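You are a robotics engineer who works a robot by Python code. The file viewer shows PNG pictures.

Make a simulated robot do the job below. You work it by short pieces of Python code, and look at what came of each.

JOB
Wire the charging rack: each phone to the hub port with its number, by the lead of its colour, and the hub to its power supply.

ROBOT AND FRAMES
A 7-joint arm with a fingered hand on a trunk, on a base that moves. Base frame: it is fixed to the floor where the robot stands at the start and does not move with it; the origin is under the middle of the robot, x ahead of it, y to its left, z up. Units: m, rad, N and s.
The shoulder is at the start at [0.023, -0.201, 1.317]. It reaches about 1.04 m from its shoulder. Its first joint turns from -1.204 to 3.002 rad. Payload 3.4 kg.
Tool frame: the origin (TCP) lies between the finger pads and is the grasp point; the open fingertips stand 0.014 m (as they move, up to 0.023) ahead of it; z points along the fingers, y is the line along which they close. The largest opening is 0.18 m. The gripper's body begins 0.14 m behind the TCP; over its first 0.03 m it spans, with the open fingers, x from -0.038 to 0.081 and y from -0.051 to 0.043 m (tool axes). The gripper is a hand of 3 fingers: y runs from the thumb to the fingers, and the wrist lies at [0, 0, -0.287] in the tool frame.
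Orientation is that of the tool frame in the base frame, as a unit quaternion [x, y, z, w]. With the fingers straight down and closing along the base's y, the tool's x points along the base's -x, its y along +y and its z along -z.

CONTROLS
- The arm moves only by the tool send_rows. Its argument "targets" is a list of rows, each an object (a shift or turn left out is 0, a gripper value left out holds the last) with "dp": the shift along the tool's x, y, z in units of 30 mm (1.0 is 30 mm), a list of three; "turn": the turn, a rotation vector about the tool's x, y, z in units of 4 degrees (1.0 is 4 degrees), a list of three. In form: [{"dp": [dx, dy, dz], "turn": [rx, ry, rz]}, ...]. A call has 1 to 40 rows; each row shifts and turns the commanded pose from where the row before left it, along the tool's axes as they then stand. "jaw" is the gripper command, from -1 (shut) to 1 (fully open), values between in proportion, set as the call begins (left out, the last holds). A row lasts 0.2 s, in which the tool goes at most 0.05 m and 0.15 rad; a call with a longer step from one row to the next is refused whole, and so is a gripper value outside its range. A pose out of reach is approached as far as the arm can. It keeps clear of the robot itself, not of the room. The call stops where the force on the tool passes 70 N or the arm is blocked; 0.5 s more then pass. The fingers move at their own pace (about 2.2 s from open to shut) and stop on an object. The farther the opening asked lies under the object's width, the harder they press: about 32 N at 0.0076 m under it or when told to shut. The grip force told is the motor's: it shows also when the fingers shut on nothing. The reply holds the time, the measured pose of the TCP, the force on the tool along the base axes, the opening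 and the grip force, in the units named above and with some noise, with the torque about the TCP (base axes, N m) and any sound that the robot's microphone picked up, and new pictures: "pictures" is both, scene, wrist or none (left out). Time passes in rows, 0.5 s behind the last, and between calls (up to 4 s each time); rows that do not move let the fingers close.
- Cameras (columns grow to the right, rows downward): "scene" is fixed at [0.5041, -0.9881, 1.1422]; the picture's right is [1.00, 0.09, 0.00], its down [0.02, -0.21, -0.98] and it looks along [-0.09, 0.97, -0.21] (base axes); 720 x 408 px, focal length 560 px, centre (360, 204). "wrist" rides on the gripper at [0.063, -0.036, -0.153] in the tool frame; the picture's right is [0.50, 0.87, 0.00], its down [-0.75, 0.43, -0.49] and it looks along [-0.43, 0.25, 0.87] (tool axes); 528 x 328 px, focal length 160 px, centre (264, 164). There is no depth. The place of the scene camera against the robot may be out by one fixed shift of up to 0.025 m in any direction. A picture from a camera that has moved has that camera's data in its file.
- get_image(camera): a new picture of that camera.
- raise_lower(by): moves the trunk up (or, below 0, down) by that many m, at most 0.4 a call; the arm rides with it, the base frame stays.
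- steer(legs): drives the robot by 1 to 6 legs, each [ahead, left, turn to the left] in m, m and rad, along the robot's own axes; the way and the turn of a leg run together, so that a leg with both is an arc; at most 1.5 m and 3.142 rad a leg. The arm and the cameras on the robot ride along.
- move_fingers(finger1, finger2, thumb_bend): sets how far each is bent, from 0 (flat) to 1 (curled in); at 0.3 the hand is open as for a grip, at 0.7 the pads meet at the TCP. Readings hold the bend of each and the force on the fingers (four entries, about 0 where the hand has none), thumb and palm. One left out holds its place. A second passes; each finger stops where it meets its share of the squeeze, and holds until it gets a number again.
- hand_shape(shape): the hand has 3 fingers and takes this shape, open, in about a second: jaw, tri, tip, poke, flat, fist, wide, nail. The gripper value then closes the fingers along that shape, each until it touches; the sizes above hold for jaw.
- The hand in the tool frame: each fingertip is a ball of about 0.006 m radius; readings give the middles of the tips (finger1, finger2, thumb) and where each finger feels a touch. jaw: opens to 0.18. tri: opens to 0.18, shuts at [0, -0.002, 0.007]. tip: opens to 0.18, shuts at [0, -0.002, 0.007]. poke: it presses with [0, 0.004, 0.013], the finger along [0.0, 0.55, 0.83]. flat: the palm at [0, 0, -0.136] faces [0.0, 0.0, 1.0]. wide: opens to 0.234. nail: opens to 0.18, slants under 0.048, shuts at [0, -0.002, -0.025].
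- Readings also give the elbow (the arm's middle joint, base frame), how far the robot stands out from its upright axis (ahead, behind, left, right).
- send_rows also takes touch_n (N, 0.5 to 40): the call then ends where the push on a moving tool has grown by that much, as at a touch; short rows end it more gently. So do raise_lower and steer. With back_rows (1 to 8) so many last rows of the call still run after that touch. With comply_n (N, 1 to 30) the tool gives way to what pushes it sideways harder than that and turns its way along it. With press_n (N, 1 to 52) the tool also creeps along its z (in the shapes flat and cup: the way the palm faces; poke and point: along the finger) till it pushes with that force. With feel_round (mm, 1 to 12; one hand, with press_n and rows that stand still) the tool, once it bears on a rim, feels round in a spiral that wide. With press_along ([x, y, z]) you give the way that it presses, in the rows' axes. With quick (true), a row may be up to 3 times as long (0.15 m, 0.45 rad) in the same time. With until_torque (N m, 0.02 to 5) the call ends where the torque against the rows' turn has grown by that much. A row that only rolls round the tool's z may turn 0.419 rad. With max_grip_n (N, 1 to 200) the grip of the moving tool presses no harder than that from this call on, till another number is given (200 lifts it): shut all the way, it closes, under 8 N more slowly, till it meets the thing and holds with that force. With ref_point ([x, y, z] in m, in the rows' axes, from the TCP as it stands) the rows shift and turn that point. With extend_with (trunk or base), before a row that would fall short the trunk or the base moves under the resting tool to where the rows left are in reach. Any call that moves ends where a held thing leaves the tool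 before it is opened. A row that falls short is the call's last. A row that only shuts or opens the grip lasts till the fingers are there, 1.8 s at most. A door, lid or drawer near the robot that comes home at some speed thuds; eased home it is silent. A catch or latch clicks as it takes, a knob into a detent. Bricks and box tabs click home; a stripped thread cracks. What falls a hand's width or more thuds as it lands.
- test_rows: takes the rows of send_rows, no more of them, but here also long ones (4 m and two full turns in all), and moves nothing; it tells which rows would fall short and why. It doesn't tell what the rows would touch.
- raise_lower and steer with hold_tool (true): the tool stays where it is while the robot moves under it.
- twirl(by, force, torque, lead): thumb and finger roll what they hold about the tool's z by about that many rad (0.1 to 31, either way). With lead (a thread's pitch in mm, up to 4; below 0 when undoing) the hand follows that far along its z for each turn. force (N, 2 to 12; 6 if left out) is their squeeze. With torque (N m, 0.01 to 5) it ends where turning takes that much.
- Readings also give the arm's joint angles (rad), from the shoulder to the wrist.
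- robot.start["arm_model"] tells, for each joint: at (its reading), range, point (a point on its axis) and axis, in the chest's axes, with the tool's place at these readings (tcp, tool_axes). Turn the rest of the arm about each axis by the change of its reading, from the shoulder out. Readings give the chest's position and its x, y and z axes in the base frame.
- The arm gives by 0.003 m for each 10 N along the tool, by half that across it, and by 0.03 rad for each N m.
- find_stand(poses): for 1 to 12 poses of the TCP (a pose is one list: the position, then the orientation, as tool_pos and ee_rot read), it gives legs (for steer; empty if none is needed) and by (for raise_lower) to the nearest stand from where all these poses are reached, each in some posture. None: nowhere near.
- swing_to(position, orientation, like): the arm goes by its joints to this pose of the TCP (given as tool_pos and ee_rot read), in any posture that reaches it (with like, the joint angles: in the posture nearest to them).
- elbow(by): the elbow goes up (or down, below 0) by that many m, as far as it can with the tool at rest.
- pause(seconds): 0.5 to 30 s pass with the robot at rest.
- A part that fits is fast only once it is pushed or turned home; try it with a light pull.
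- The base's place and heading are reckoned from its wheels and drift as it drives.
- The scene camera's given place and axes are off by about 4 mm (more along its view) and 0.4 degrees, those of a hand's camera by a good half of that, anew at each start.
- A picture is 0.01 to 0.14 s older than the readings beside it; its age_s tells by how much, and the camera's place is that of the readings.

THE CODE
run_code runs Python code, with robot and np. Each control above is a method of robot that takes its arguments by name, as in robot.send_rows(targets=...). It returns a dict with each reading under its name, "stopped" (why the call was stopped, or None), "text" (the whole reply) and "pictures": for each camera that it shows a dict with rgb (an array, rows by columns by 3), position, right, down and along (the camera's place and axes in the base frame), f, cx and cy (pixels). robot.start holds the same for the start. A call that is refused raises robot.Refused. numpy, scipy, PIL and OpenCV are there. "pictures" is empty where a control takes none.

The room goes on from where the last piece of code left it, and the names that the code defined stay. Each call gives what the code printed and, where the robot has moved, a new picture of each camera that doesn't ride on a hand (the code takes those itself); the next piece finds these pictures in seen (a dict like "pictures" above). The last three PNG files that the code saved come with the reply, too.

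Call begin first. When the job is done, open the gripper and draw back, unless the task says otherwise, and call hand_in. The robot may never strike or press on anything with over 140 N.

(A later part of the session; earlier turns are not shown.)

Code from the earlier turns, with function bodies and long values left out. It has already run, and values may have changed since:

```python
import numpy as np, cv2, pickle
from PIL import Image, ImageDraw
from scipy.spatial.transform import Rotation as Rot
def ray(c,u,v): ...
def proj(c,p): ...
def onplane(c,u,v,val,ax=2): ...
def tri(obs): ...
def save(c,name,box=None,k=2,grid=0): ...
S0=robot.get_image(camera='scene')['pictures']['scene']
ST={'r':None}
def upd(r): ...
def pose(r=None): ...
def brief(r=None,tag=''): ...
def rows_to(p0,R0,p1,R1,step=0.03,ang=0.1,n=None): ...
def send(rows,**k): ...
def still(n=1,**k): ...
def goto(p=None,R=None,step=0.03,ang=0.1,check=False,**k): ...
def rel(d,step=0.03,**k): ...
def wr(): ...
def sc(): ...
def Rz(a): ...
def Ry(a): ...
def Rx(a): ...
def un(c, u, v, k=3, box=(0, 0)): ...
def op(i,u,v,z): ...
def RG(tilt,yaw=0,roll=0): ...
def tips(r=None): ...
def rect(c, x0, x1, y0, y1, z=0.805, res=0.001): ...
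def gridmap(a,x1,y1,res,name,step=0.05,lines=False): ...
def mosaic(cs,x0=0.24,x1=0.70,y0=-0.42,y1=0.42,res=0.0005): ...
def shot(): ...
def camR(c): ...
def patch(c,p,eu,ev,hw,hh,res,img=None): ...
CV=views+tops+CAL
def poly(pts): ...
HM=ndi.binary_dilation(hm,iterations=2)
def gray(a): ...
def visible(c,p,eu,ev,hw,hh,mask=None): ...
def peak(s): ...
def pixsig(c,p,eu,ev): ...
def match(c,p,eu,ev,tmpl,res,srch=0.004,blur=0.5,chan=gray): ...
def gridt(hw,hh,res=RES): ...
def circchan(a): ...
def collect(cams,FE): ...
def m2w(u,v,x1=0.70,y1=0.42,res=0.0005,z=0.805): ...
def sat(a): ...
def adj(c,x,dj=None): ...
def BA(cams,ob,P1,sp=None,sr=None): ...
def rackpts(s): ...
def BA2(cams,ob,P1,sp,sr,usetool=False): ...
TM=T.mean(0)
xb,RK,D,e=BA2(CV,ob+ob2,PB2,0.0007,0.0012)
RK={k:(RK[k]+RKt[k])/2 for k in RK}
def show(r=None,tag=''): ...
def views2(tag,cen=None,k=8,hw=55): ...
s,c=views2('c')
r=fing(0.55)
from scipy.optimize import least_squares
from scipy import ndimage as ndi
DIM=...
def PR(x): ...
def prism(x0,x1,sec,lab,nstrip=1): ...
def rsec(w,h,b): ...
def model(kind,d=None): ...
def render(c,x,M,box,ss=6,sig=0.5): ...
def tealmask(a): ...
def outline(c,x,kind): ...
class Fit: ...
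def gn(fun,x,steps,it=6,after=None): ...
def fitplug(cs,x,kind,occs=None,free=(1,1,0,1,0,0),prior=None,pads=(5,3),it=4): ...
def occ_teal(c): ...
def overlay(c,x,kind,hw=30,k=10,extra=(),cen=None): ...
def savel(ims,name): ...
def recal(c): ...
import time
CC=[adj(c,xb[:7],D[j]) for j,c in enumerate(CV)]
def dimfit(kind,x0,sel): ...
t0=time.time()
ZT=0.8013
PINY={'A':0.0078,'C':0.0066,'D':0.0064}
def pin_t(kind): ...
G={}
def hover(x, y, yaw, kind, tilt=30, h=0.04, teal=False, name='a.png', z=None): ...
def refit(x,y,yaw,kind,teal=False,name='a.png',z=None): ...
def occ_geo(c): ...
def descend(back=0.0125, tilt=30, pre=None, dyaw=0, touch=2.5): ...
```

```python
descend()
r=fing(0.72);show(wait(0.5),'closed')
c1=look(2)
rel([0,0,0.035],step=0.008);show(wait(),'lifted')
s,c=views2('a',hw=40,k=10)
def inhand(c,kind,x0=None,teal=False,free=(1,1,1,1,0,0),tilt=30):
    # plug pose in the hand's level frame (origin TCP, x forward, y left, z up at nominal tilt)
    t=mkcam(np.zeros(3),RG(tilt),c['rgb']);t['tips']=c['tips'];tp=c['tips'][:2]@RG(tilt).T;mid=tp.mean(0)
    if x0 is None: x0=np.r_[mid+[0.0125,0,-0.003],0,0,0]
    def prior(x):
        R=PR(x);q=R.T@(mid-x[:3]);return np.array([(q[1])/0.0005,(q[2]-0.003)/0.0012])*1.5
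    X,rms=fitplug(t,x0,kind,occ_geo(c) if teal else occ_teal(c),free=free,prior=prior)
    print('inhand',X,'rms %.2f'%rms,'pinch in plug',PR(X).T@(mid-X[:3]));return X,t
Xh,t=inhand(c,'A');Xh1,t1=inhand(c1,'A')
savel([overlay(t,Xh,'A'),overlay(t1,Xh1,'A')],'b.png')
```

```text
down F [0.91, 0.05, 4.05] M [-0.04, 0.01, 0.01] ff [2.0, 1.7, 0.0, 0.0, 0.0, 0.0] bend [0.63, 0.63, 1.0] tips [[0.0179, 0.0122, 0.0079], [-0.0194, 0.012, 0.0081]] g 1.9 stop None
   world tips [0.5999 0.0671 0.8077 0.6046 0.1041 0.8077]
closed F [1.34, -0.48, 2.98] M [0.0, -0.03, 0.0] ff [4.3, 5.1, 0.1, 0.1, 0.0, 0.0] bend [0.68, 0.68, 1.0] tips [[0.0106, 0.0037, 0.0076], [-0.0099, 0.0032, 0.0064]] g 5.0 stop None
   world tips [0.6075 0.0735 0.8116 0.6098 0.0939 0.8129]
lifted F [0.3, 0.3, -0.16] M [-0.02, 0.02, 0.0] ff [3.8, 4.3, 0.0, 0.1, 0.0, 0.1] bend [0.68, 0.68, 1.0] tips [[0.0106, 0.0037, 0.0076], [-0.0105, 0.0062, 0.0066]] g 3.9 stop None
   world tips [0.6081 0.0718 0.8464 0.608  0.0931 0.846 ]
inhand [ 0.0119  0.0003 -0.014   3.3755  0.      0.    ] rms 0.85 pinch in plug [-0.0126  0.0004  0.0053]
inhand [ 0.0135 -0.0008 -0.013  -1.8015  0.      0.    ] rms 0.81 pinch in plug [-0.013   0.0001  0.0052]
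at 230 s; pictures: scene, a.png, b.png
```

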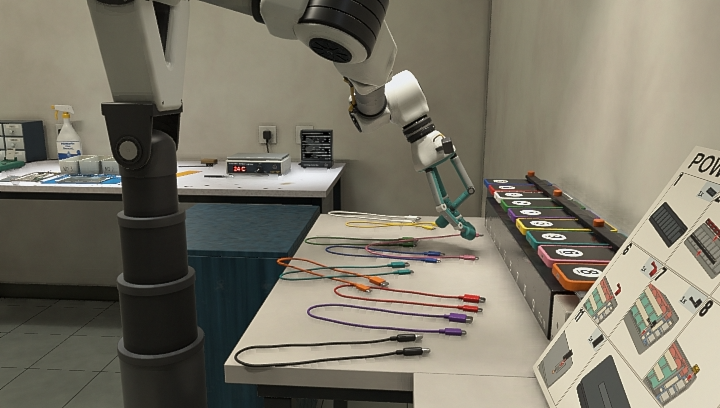

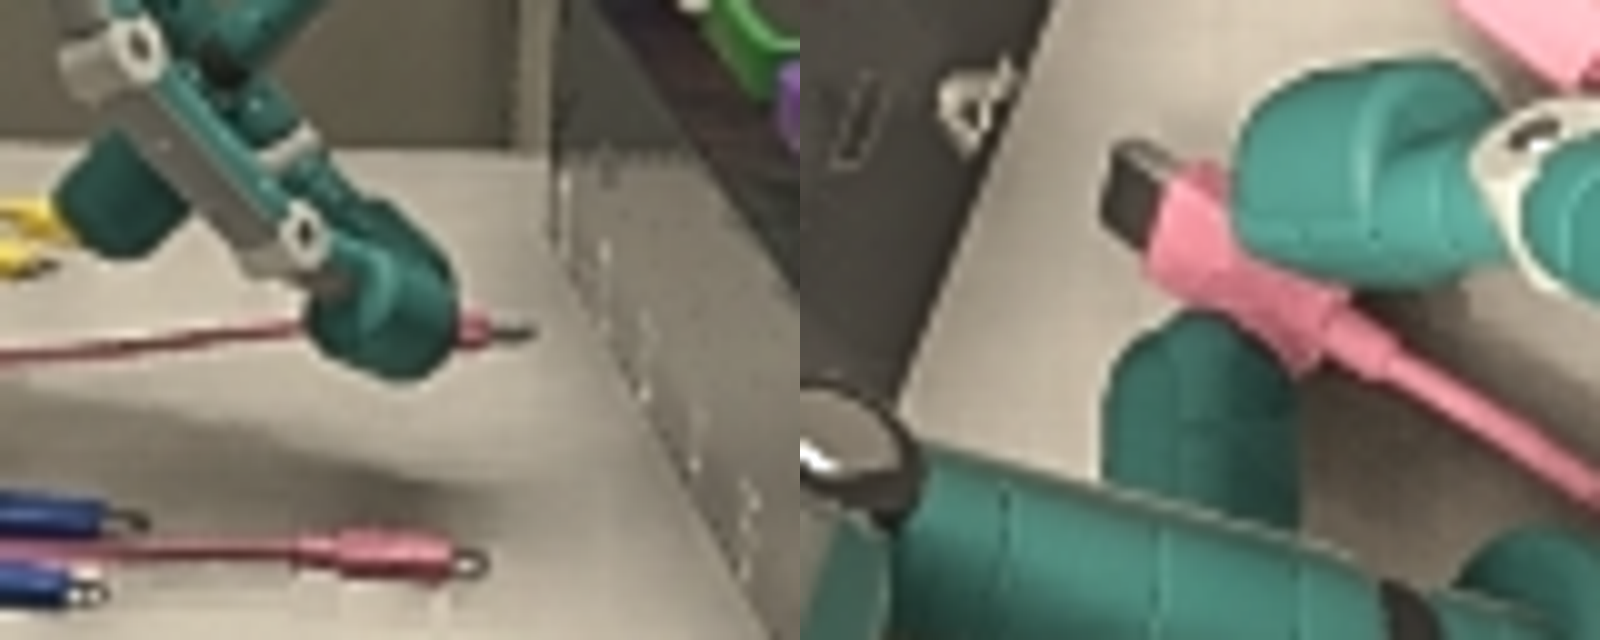

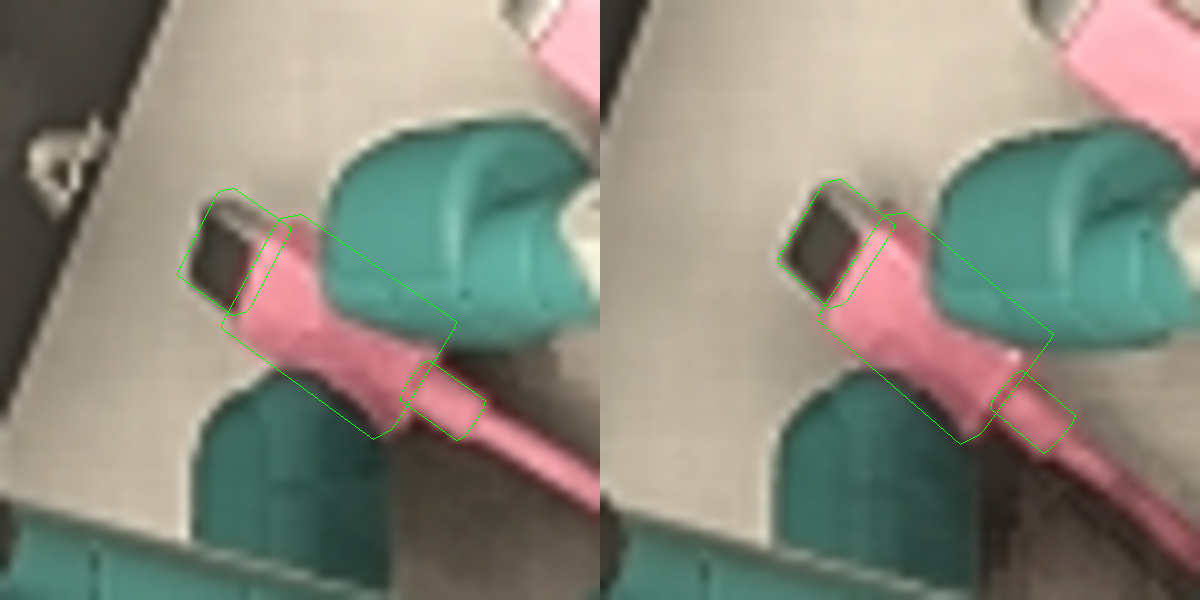

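```python
print(ST['r']['text'])
rel([0,0,-0.025],step=0.008);rel([0,0,-0.012],step=0.0015,touch_n=1.5);r=wait();show(r)
print(r['text'])
fing(0.62);rel([0,0,0.03],step=0.01);fing(0.6);still(2)
X=refit(0.607,0.083,-6,'A')
```

```text
t: 230.0
tool_pos: [0.6088, 0.0824, 0.8548]
ee_rot: [-0.642, 0.722, -0.193, 0.172]
force: [0.4, 0.2, -0.4]
mean force: [0.3, 0.3, -0.16]
moment: [-0.02, 0.02, 0.0]
grip_width: 0.0526
grasp_force: 3.9
shape: fingers
bend: [0.68, 0.68, 1.0]
finger forces: [3.8, 4.3, 0.0, 0.1, 0.0, 0.1]
fingertips: [[0.0106, 0.0037, 0.0076], [-0.0105, 0.0062, 0.0066], [0.0, 0.0526, -0.0375]]
touch: [[0.0074, 0.0063, 0.0099], [-0.0078, 0.009, 0.0138], -]
joint angles: [1.347, 0.185, -1.955, 1.71, 0.73, -1.332, -1.232]
elbow: [0.3926, -0.244, 1.2116]
trunk travel left (down, up): [-0.42, 0.123]
robot x, y, heading: [-0.0006, 0.0004, -0.004]
stands out: [0.616, 0.256, 0.239, 0.313]
chest position: [0.0069, -0.0021, 1.3126]
chest axes: [[0.9999, 0.0, -0.0129], [0.0, 1.0, 0.002], [0.0129, -0.002, 0.9999]]
 F [0.31, -0.15, 0.22] M [0.02, -0.01, -0.03] ff [3.8, 4.4, 0.0, 0.1, 0.0, 0.0] bend [0.68, 0.68, 1.0] tips [[0.0106, 0.0037, 0.0076], [-0.0105, 0.0062, 0.0066]] g 4.3 stop None
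   world tips [0.6068 0.0713 0.8131 0.6065 0.0926 0.8127]
t: 233.6
tool_pos: [0.6074, 0.0819, 0.8215]
ee_rot: [-0.643, 0.721, -0.193, 0.172]
force: [0.5, -1.1, 0.3]
mean force: [0.31, -0.15, 0.22]
moment: [0.02, -0.01, -0.03]
grip_width: 0.0525
grasp_force: 4.3
shape: fingers
bend: [0.68, 0.68, 1.0]
finger forces: [3.8, 4.4, 0.0, 0.1, 0.0, 0.0]
fingertips: [[0.0106, 0.0037, 0.0076], [-0.0105, 0.0062, 0.0066], [0.0, 0.0526, -0.0375]]
touch: [[0.0074, 0.0062, 0.0104], [-0.0076, 0.0094, 0.013], -]
joint angles: [1.3, 0.168, -1.981, 1.648, 0.688, -1.292, -1.227]
elbow: [0.3899, -0.2356, 1.1964]
trunk travel left (down, up): [-0.42, 0.123]
robot x, y, heading: [-0.0006, 0.0004, -0.004]
stands out: [0.617, 0.256, 0.239, 0.31]
chest position: [0.0068, -0.0021, 1.3126]
chest axes: [[0.9999, 0.0, -0.0129], [0.0, 1.0, 0.002], [0.0129, -0.002, 0.9999]]
plug [ 0.6193  0.0818  0.8048 -2.9988  0.      0.    ] rms 0.32 mid [0.608  0.0824 0.8048] joints [1.342, 0.187, -1.95, 1.709, 0.726, -1.335, -1.236]
at 237 s; pictures: scene, a.png
```

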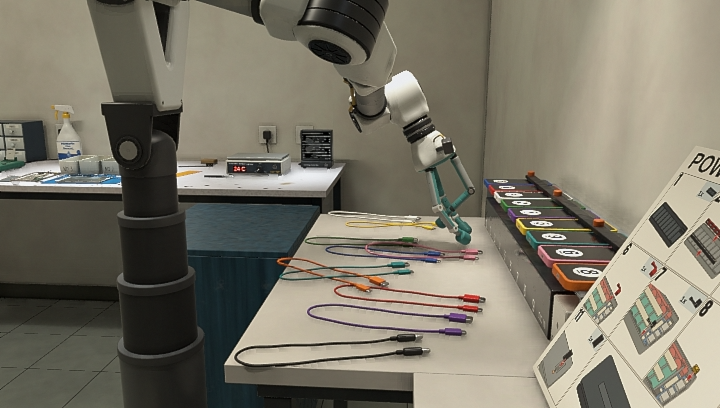

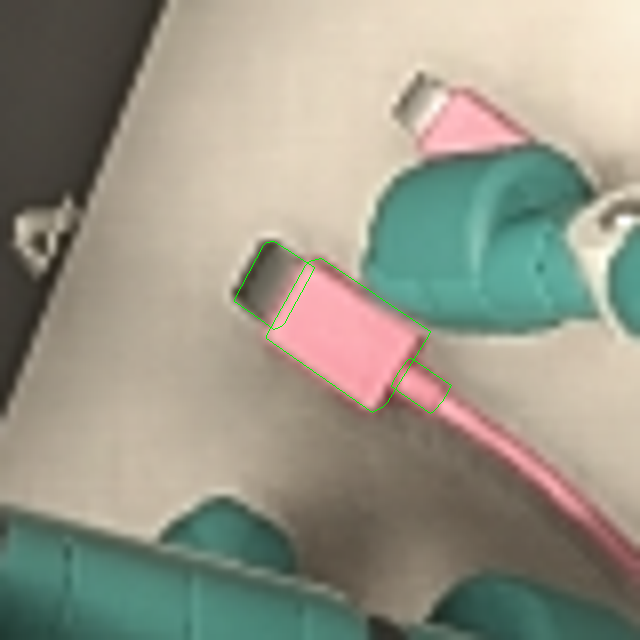

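```python
def touchw(r=None):
    r=r or ST['r'];p,R=pose(r);out=[]
    for t in r.get('touch',[None]*3)[:2]:
        try: out.append(R@np.array(t,float)+p)
        except Exception: out.append(np.full(3,np.nan))
    return np.array(out)
def show(r=None,tag=''):
    r=r or ST['r'];tw=tips(r)[:2];tc=touchw(r)
    print(tag,'F',r.get('mean force',r['force']),'ff',r['finger forces'][:2],'tips(tool,mm)',(np.array(r['fingertips'][:2])*1000).ravel().round(1),'tip z %.1f %.1f'%tuple((tw[:,2]-ZT)*1000),'touch-tip',((tc-tw)*1000).ravel().round(1),'stop' if r['stopped'] else '')
descend(pre=0.64);print(ST['r'].get('touch'))
for b in [0.655,0.67,0.685,0.70]:
    fing(b);r=wait();show(r,'b%.3f'%b)
    if r['mean force'][2]<2:
        r=rel([0,0,-0.003],step=0.0005,touch_n=1.5);show(wait(),'   dn')
s,c=views2('a',hw=40,k=10)
```

```text
down F [0.47, 0.41, 1.48] ff [1.0, 0.0] tips(tool,mm) [ 16.8  11.1   7.3 -15.9  11.4   7.3] tip z 7.0 6.9 touch-tip [ 0.7  2.3 -7.4  nan  nan  nan] 
[[0.0145, 0.0143, 0.014], None, None]
b0.655 F [-0.16, -0.12, 0.39] ff [0.0, 0.1] tips(tool,mm) [ 14.8   9.3   7.5 -15.5   9.1   7.9] tip z 6.2 6.0 touch-tip [nan nan nan nan nan nan] 
   dn F [0.13, 0.1, 2.18] ff [0.5, 0.6] tips(tool,mm) [ 14.9   8.1   7.  -14.1   7.7   7.1] tip z 6.9 7.1 touch-tip [ 1.3  1.8 -7.8  0.8 -1.6 -7.5] 
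b0.670 F [0.02, 0.22, 0.45] ff [6.1, 5.4] tips(tool,mm) [18.7  9.6  4.9 -5.3  7.9  5.7] tip z 7.4 7.6 touch-tip [ 0.6  3.7 -1.4 -1.1 -3.9 -1.5] 
   dn F [-0.03, -0.29, 0.21] ff [6.1, 5.5] tips(tool,mm) [18.6  8.6  5.3 -5.3  7.9  5.7] tip z 7.1 7.2 touch-tip [ 1.1  2.3 -2.1 -1.2 -3.9 -0.1] 
b0.685 F [0.14, 1.66, 3.03] ff [7.7, 9.9] tips(tool,mm) [16.8  1.5 12.8 -4.  11.4  7.2] tip z 6.6 6.6 touch-tip [-1.4  2.8  0.2  1.8 -3.6 -1.3] 
b0.700 F [2.34, -0.08, 8.89] ff [7.9, 10.6] tips(tool,mm) [ -1.2  22.6   0.9 -19.8  11.3  10.6] tip z 9.5 6.8 touch-tip [ 3.2  2.  -3.4 -0.8 -2.8 -2.6]
at 253 s; pictures: scene, a.png
```

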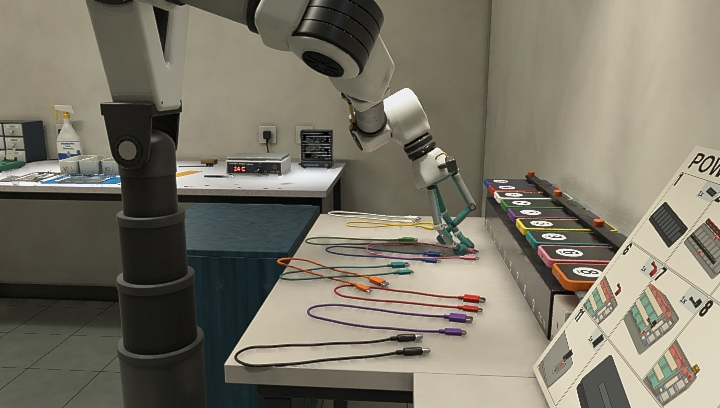

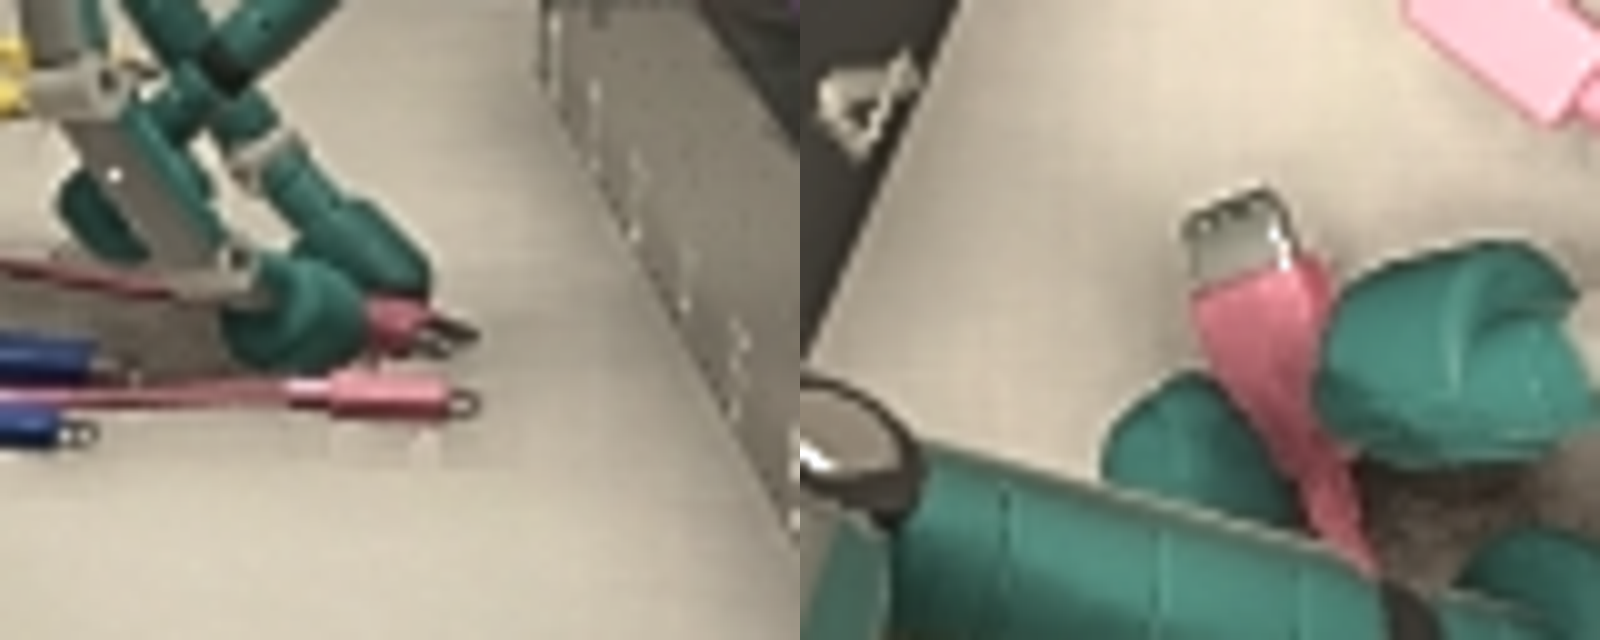

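```python
fing(0.6);rel([0,0,0.035],step=0.01);show(wait());
c=look(2);gridmap(rect(c,0.54,0.66,0.02,0.15,z=0.806,res=0.0002),0.66,0.15,0.0002,'m.png',step=0.01)
```

```text
F [-0.25, 0.06, 0.19] ff [0.1, 0.1] tips(tool,mm) [ 25.5  14.9   6.9 -25.6  15.3   6.8] tip z 16.0 16.0 touch-tip [nan nan nan nan nan nan]
at 256 s; pictures: scene, m.png
```

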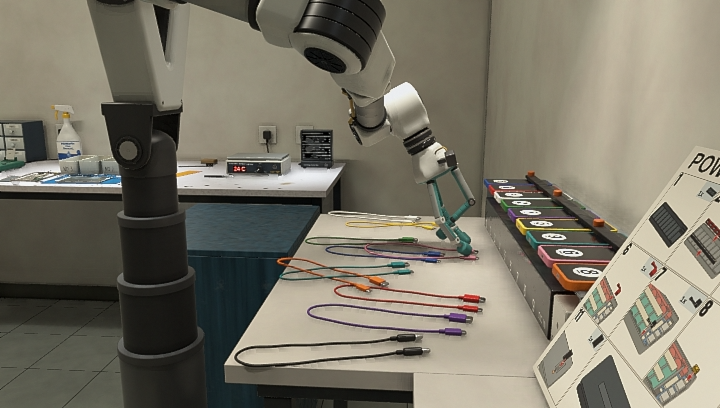

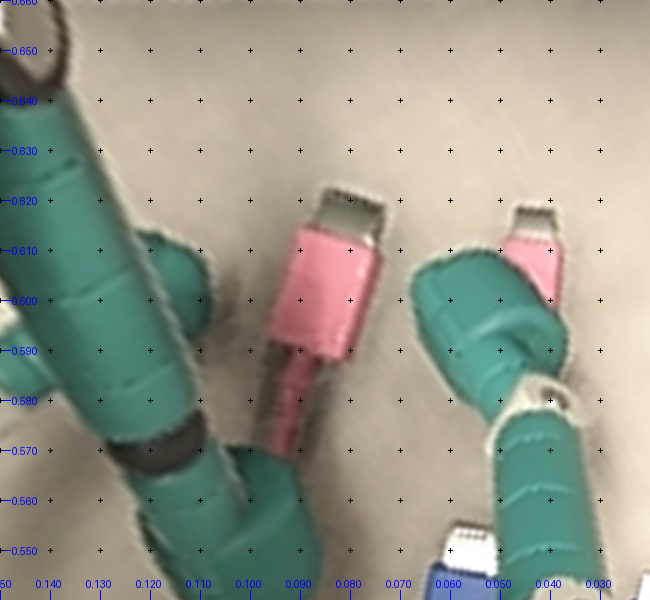

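```python
def send(rows,**k):
    r=upd(robot.send_rows(targets=rows,**k))
    if r['stopped'] and 'as much as was asked' not in r['stopped']: print('!!',r['stopped'])
    return r
X=hover(0.601,0.085,-17,'A')
still(1,max_grip_n=12)
descend(pre=0.645,touch=2)
r=fing(0.69);show(r,'closed')
for i in range(3): show(wait())
s,c=views2('b',hw=40,k=10)
```

```text
plug [  0.612    0.0829   0.8048 -17.4187   0.       0.    ] rms 0.42 mid [0.6012 0.0863 0.8048] joints [1.306, 0.133, -1.904, 1.651, 0.756, -1.442, -1.114]
down F [0.19, -0.65, 2.29] ff [0.6, 0.6] tips(tool,mm) [ 17.   11.4   7.8 -18.3  11.4   6.5] tip z 4.8 5.9 touch-tip [ 1.   2.2 -7.1 -0.3 -2.4 -8.3] 
closed F [-0.27, 0.11, 0.26] ff [7.1, 6.9] tips(tool,mm) [ 11.9   7.3   9.5 -11.8   5.5   9.1] tip z 5.0 6.3 touch-tip [ 1.   3.4  0.3 -2.4 -3.4 -0.6] 
 F [0.15, 0.07, 0.45] ff [7.2, 7.2] tips(tool,mm) [ 11.9   7.3   9.5 -11.6   7.5   8.7] tip z 5.2 5.8 touch-tip [ 1.   2.5  0.3 -0.1 -3.9  0.2] 
 F [0.58, 0.01, 1.4] ff [7.3, 7.3] tips(tool,mm) [ 11.9   7.3   9.5 -11.6   7.5   8.7] tip z 5.2 5.8 touch-tip [ 1.1  3.   0.5 -0.2 -4.1 -0.6] 
 F [0.56, 0.34, 1.37] ff [7.3, 7.4] tips(tool,mm) [ 11.9   7.3   9.5 -11.6   7.5   8.7] tip z 5.2 5.8 touch-tip [ 0.9  2.6  0.9 -0.4 -4.2  1.2]
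at 266 s; pictures: scene, a.png, b.png
```

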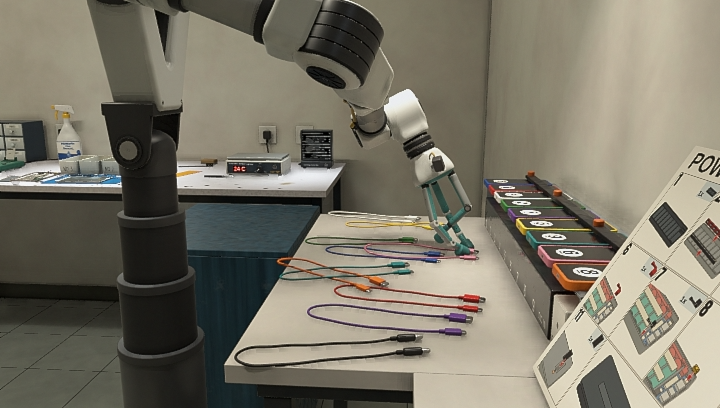

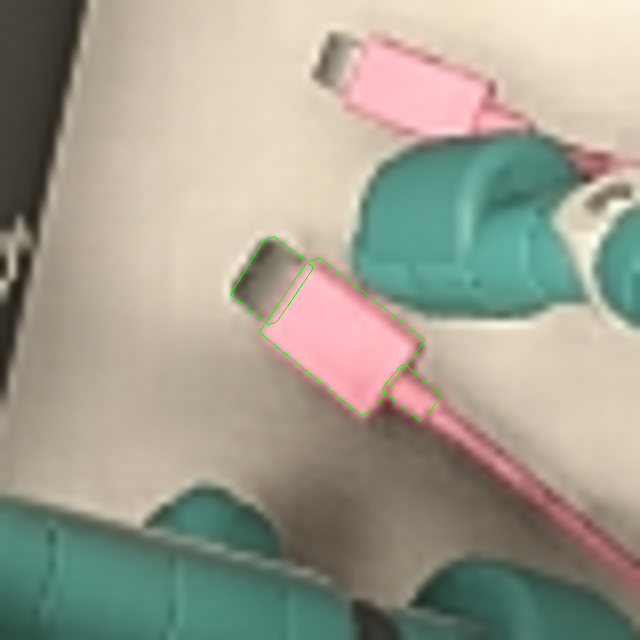

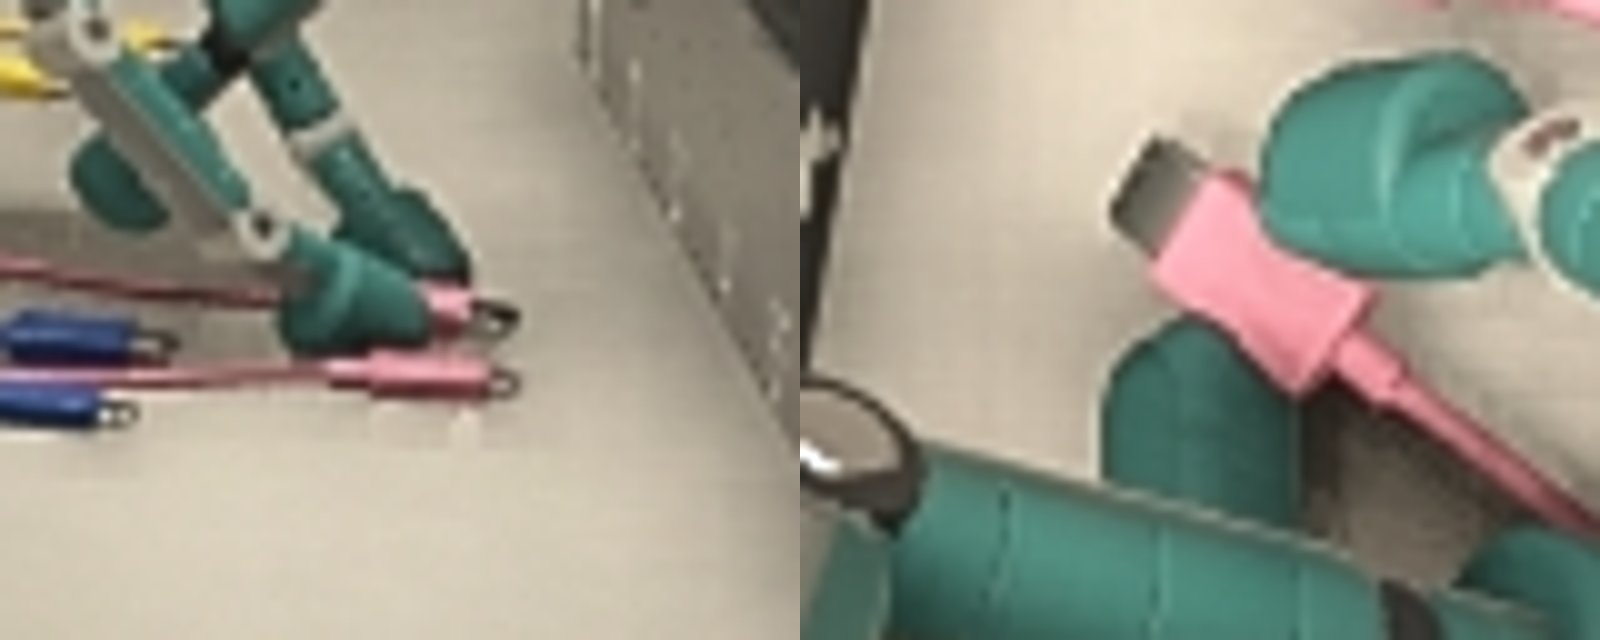

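```python
rel([0,0,0.035],step=0.008);show(wait(),'lifted')
YAW=np.degrees(0.01485);NF=Rz(YAW)[:,0];LF=Rz(YAW)[:,1]
R=RG(30,YAW);goto(RK['p6']-NF*0.055+[0,0,0.003]-R@pin_t('A'),R,step=0.015,ang=0.05);show(wait(),'there')
s,c=views2('a',hw=40,k=10)
Xh,t=inhand(c,'A',free=(1,1,1,1,0,0));Xh2,t=inhand(c,'A',Xh,free=(1,1,1,1,0,1))
savel([overlay(t,Xh,'A'),overlay(t,Xh2,'A')],'b.png')
```

```text
lifted F [0.39, -0.3, 0.25] ff [6.9, 6.8] tips(tool,mm) [ 12.4   8.4   9.  -10.7   8.2   8.7] tip z 41.4 41.8 touch-tip [ 1.3  3.4  0.  -0.7 -3.5 -0.5] 
there F [0.11, -0.08, 0.14] ff [5.4, 4.8] tips(tool,mm) [ 9.7  7.4  8.9 -9.3  7.   7.9] tip z 40.8 41.9 touch-tip [-0.6  1.4 -7.9 -0.6 -1.6 -7.9] 
inhand [ 0.0109 -0.0016 -0.0172 -1.6286  0.      0.    ] rms 0.82 pinch in plug [-0.013   0.001   0.0064]
inhand [ 0.0107 -0.0019 -0.0165 -1.7771  0.     -8.2597] rms 0.79 pinch in plug [-0.0128  0.0005  0.0057]
at 271 s; pictures: scene, a.png, b.png
```

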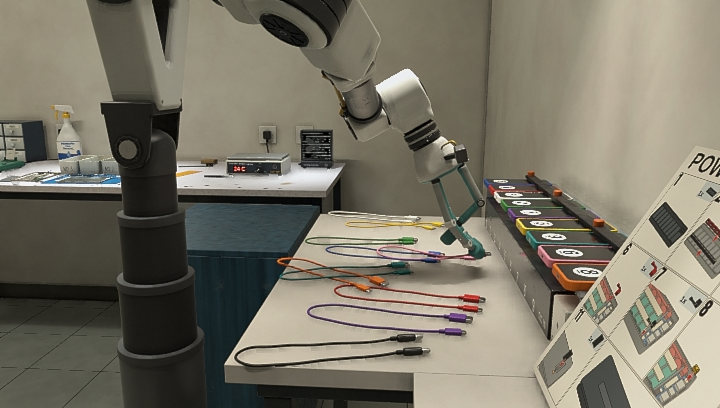

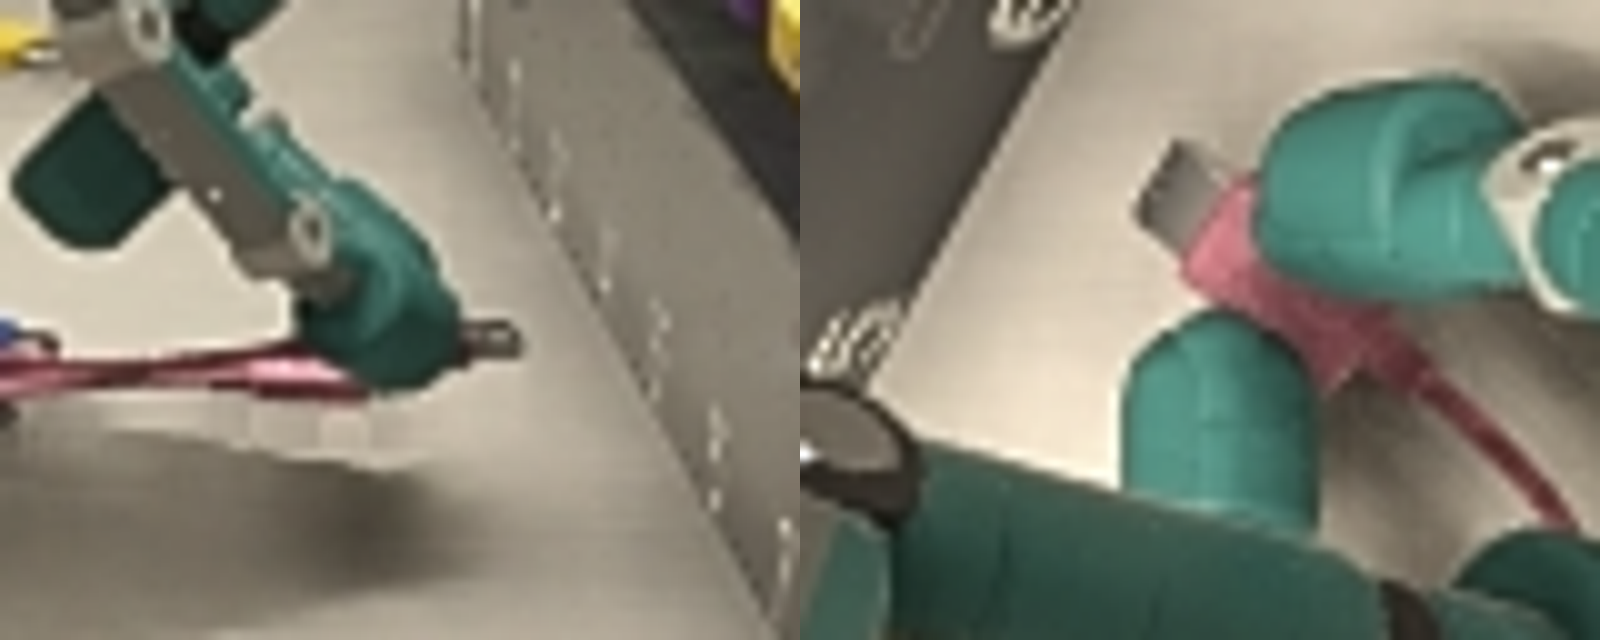

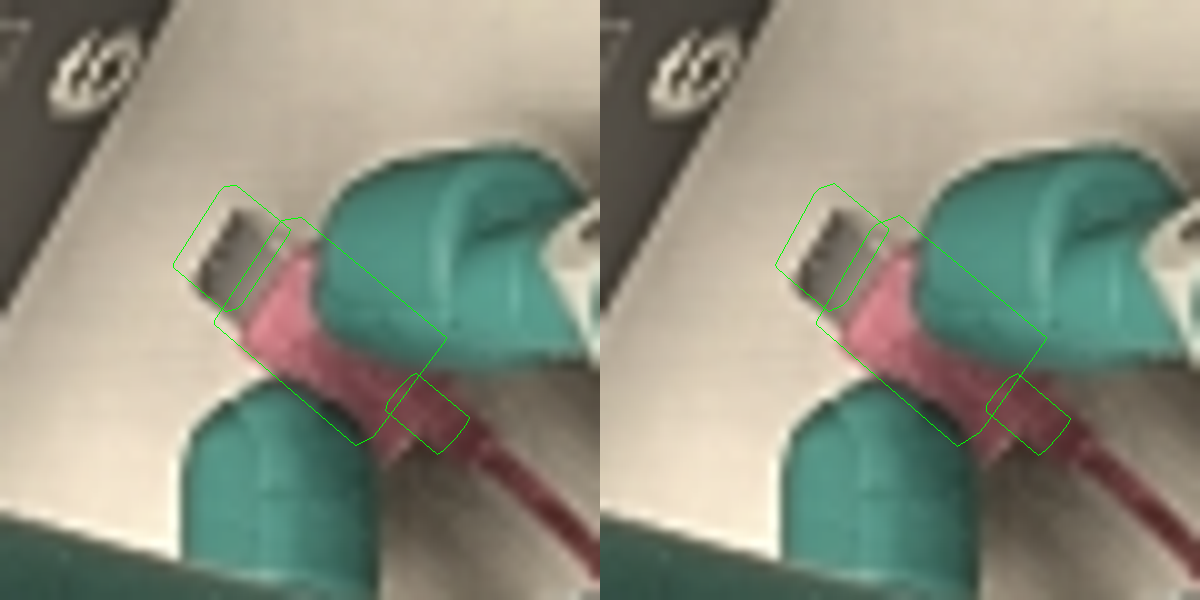

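```python
c_a=c
for i in range(3): show(wait(1.0))
s,c=views2('a',hw=40,k=10)
print(np.abs(c['rgb'].astype(int)-c_a['rgb']).mean(2)[140:175,255:295].mean())
# scene camera calibration on the start picture
Sx=dict(S0);Sx['position']=S0['position']-[0.012,0,0]
pts={k:RK[k] for k in ['purpleA','purpleC','redA','redC','pinkA','pinkC','tealC','yellowA','yellowC','blueC','orangeA','cblue','cred','cwhite','cgreen','cpurple','cyellow','cteal','cpink','corange']}
im=save(S0,'b.png',box=(330,160,630,360),k=5,grid=20);d=ImageDraw.Draw(im)
for k,p in pts.items():
    u,v=(proj(Sx,p)-[330,160]+.5)*5;d.line([(u-5,v),(u+5,v)],fill=(0,255,0));d.line([(u,v-5),(u,v+5)],fill=(0,255,0))
im.save('b.png')
```

```text
F [-0.11, -0.01, -0.08] ff [5.3, 5.0] tips(tool,mm) [ 9.7  7.4  8.9 -9.3  7.   7.9] tip z 40.7 41.8 touch-tip [ 0.1  1.1 -6.7  0.7 -1.1 -8.1] 
 F [-0.33, 0.27, 0.15] ff [5.3, 4.9] tips(tool,mm) [ 9.7  7.4  8.9 -9.3  7.   7.9] tip z 40.7 41.8 touch-tip [-0.1  1.1 -6.9 -0.2 -1.1 -7.3] 
 F [-0.12, -0.16, 0.07] ff [5.3, 5.0] tips(tool,mm) [ 9.7  7.4  8.9 -9.3  7.   7.9] tip z 40.7 41.8 touch-tip [-0.3  1.8 -6.9 -0.3 -1.  -8. ] 
7.093571428571429
at 274 s; pictures: scene, a.png, b.png
```

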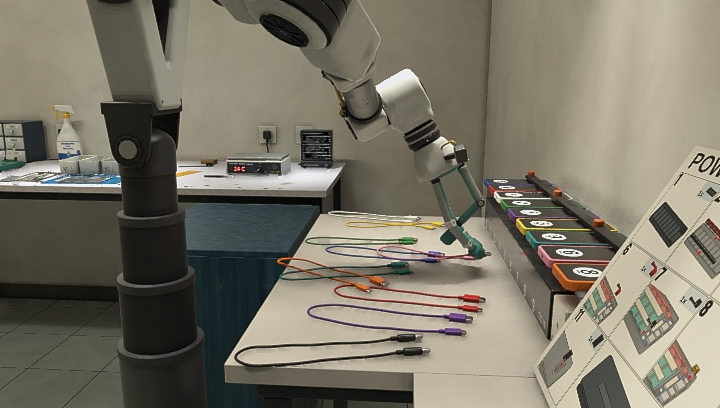

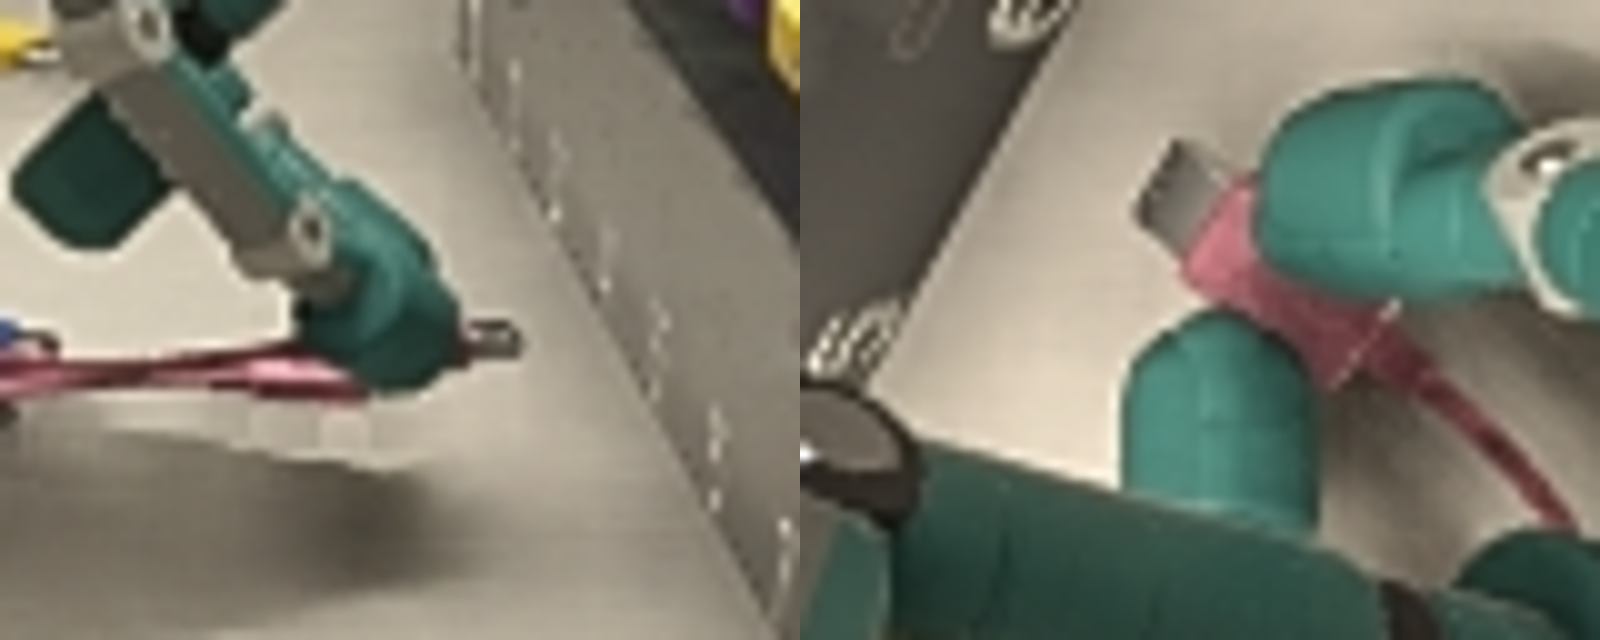

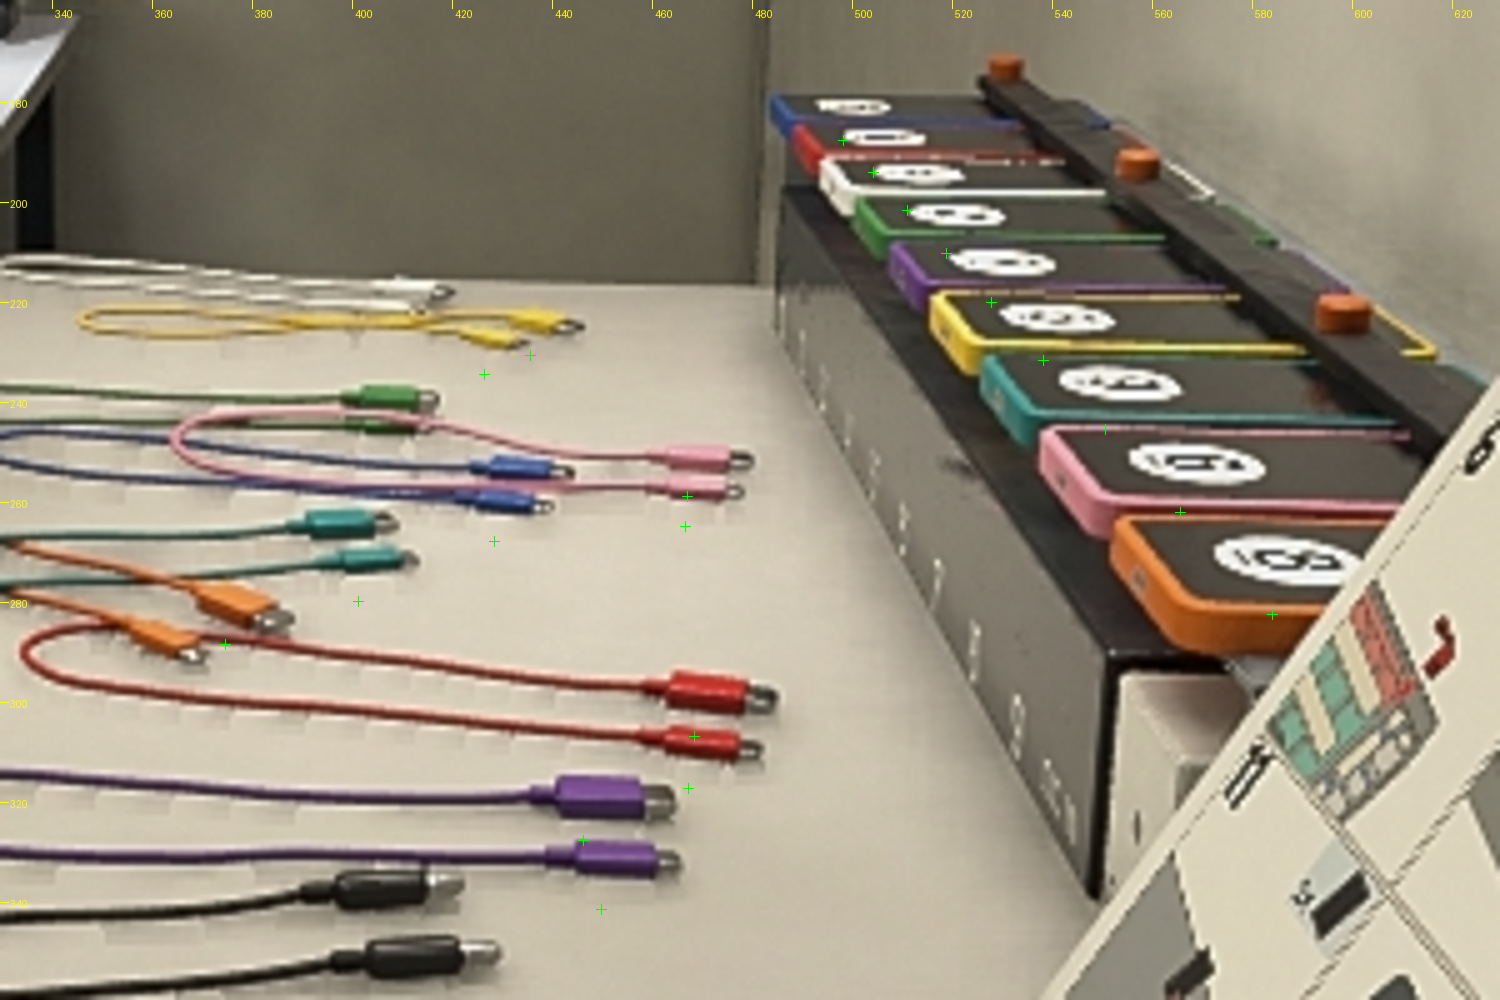

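```python
SP=dict(cblue=(853,106),cred=(883,137),cwhite=(917,174),cgreen=(957,215),cpurple=(1002,263),cyellow=(1057,319),cteal=(1120,384),cpink=(1197,464),corange=(1297,560),yellowA=(533,321),yellowC=(488,338),pinkA=(697,459),pinkC=(696,488),blueC=(503,503),tealC=(368,558),orangeA=(234,606),redA=(708,692),redC=(702,744),purpleA=(599,797),purpleC=(615,859),orange=(1136,579),pink=(1066,480),teal=(1000,398),yellow=(944,330),dcout=(1137,826))
ks=list(SP);P=np.array([RK[k] for k in ks]);uv=(np.array([SP[k] for k in ks])+.5)/5-.5+[330,160]
for i,k in enumerate(ks):
    if k[-1] in 'AC' and k!='orangeA': P[i,2]=ZT+DIM[k[-1]]['H']/2
f=lambda x:np.r_[((proj(adj(S0,np.r_[x,0]),P)-uv)/0.3).ravel(),x[3:6]/0.008]
sol=least_squares(f,np.zeros(6),loss='soft_l1');XS=np.r_[sol.x,0];print(XS,dict(zip(ks,(proj(adj(S0,XS),P)-uv).round(1).tolist())))
SC=adj(S0,XS)
def scene(n=1):
    d=dict(SC);d['rgb']=np.mean([sc()['rgb'].astype(np.float32) for i in range(n)],0).round().astype(np.uint8);return d
def coarse(cs,x,kind,occs,rng=(0.005,0.002,0.0),yaws=(0,),step=0.001):
    M=model(kind);Fs=[Fit(c,np.array(x),kind,o,6) for c,o in zip(cs,occs)];best=None;R=PR(x)
    for dx in np.arange(-rng[0],rng[0]+1e-6,step):
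        for dy in np.arange(-rng[1],rng[1]+1e-6,step):
            for dz in np.arange(-rng[2],rng[2]+1e-6,step):
                for a in yaws:
                    z=np.array(x,float);z[:3]+=R@[dx,dy,dz];z[3]+=a;cst=sum(np.minimum(F.res(z,M)**2,9).sum() for F in Fs)
                    if best is None or cst<best[0]: best=(cst,z)
    return best[1]
s=scene(3);c=look(3)
mid=c['p']+c['R']@c['tips'][:2].mean(0);x0=np.r_[mid+[0.011,0,-0.007],YAW,0,0]
occs=[occ_teal(c),occ_teal(s)]
x0=coarse([c,s],x0,'A',occs,rng=(0.004,0.002,0.003))
X1,rms=fitplug([c,s],x0,'A',occs,free=(1,1,1,1,1,1),prior=lambda x:np.array([x[4]/3,x[5]/4]));print(x0,X1,rms,PR(X1).T@(mid-X1[:3]))
savel([overlay(c,X1,'A'),overlay(s,X1,'A',hw=20,k=15)],'b.png')
```

```text
[-0.0181  0.0116  0.0044 -0.0038  0.0025 -0.0038  0.    ] {'cblue': [-0.3, 0.0], 'cred': [-0.2, 0.1], 'cwhite': [-0.0, -0.1], 'cgreen': [-0.0, -0.1], 'cpurple': [0.2, -0.2], 'cyellow': [-0.0, -0.3], 'cteal': [0.2, -0.2], 'cpink': [0.2, -0.3], 'corange': [-0.8, 0.0], 'yellowA': [0.7, 0.2], 'yellowC': [0.6, 0.1], 'pinkA': [-0.1, -0.1], 'pinkC': [-0.4, 0.1], 'blueC': [0.1, -0.1], 'tealC': [-0.1, 0.5], 'orangeA': [0.2, -1.4], 'redA': [-0.3, 0.3], 'redC': [-0.1, -0.2], 'purpleA': [-0.3, -0.0], 'purpleC': [0.2, -0.1], 'orange': [1.1, 0.1], 'pink': [-0.7, 0.1], 'teal': [-0.3, 0.4], 'yellow': [0.2, 0.6], 'dcout': [0.3, 0.1]}
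[ 0.6214 -0.0282  0.8356  0.8508  0.      0.    ] [ 0.6214 -0.0279  0.8352 -0.0981 -2.889  -4.5838] 0.8590793308054022 [-0.0097 -0.      0.0079]
at 274 s; pictures: b.png
```

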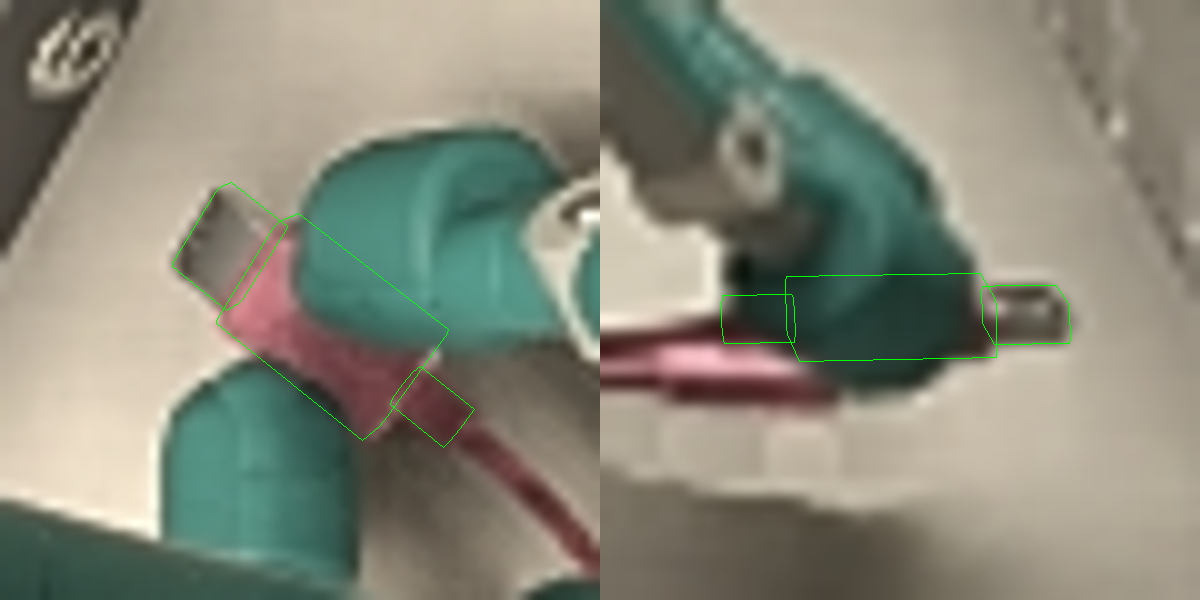

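```python
def moveplug(c,X,port,gap,kind,gain=(1,0.7,0.7),off=(0,0),**k):
    # put the metal tip `gap` before the port, square to the face
    Xd=np.array([0,0,0,X[3]+gain[0]*(YAW-X[3]),X[4]*(1-gain[1]),X[5]*(1-gain[2])])
    dR=PR(Xd)@PR(X).T;tip=X[:3]+PR(X)[:,0]*DIM[kind]['l'];tgt=RK[port]-NF*gap+LF*off[0]+np.array([0,0,off[1]])
    p1=tgt+dR@(c['p']-tip);R1=dR@c['R']
    r=send(rows_to(c['p'],c['R'],p1,R1,step=0.01,ang=0.04),**k)
    G['rel']=(c['R'].T@(X[:3]-c['p']),c['R'].T@PR(X));return r
def predicted(c):
    p,R=G['rel'];return np.r_[c['p']+c['R']@p,Rot.from_matrix(c['R']@R).as_euler('ZYX',degrees=True)]
def portbox(port):
    w,h={'p':(0.0135,0.006),'d':(0.007,0.007)}.get(port[0] if (port[1].isdigit() or port[0]=='d') else '',(0.0095,0.0038))
    return RK[port]+np.array([LF*a*w/2+[0,0,b*h/2] for a,b in [(1,1),(1,-1),(-1,-1),(-1,1),(1,1)]])
def tiprel(X,port,kind):
    d=X[:3]+PR(X)[:,0]*DIM[kind]['l']-RK[port];return np.array([d@NF,d@LF,d[2]])*1000
moveplug(c,X1,'p6',0.004,'A');show(wait())
s=scene(3);c=look(3);X2=predicted(c);print(X2,tiprel(X2,'p6','A'))
savel([overlay(c,X2,'A',hw=40,k=12,extra=[portbox('p6'),portbox('p5'),portbox('p7')]),overlay(s,X2,'A',hw=25,k=14,extra=[portbox('p6')])],'b.png')
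```

```text
F [-0.17, -0.3, -0.2] ff [5.2, 5.0] tips(tool,mm) [ 9.7  7.4  8.9 -9.3  7.   7.9] tip z 46.3 48.5 touch-tip [-0.4  1.8 -7.  -0.6 -1.1 -8. ] 
[ 0.6505 -0.0283  0.8413  0.7681 -1.1766 -1.106 ] [-5.6296 -0.4308  0.6025]
at 276 s; pictures: scene, b.png
```

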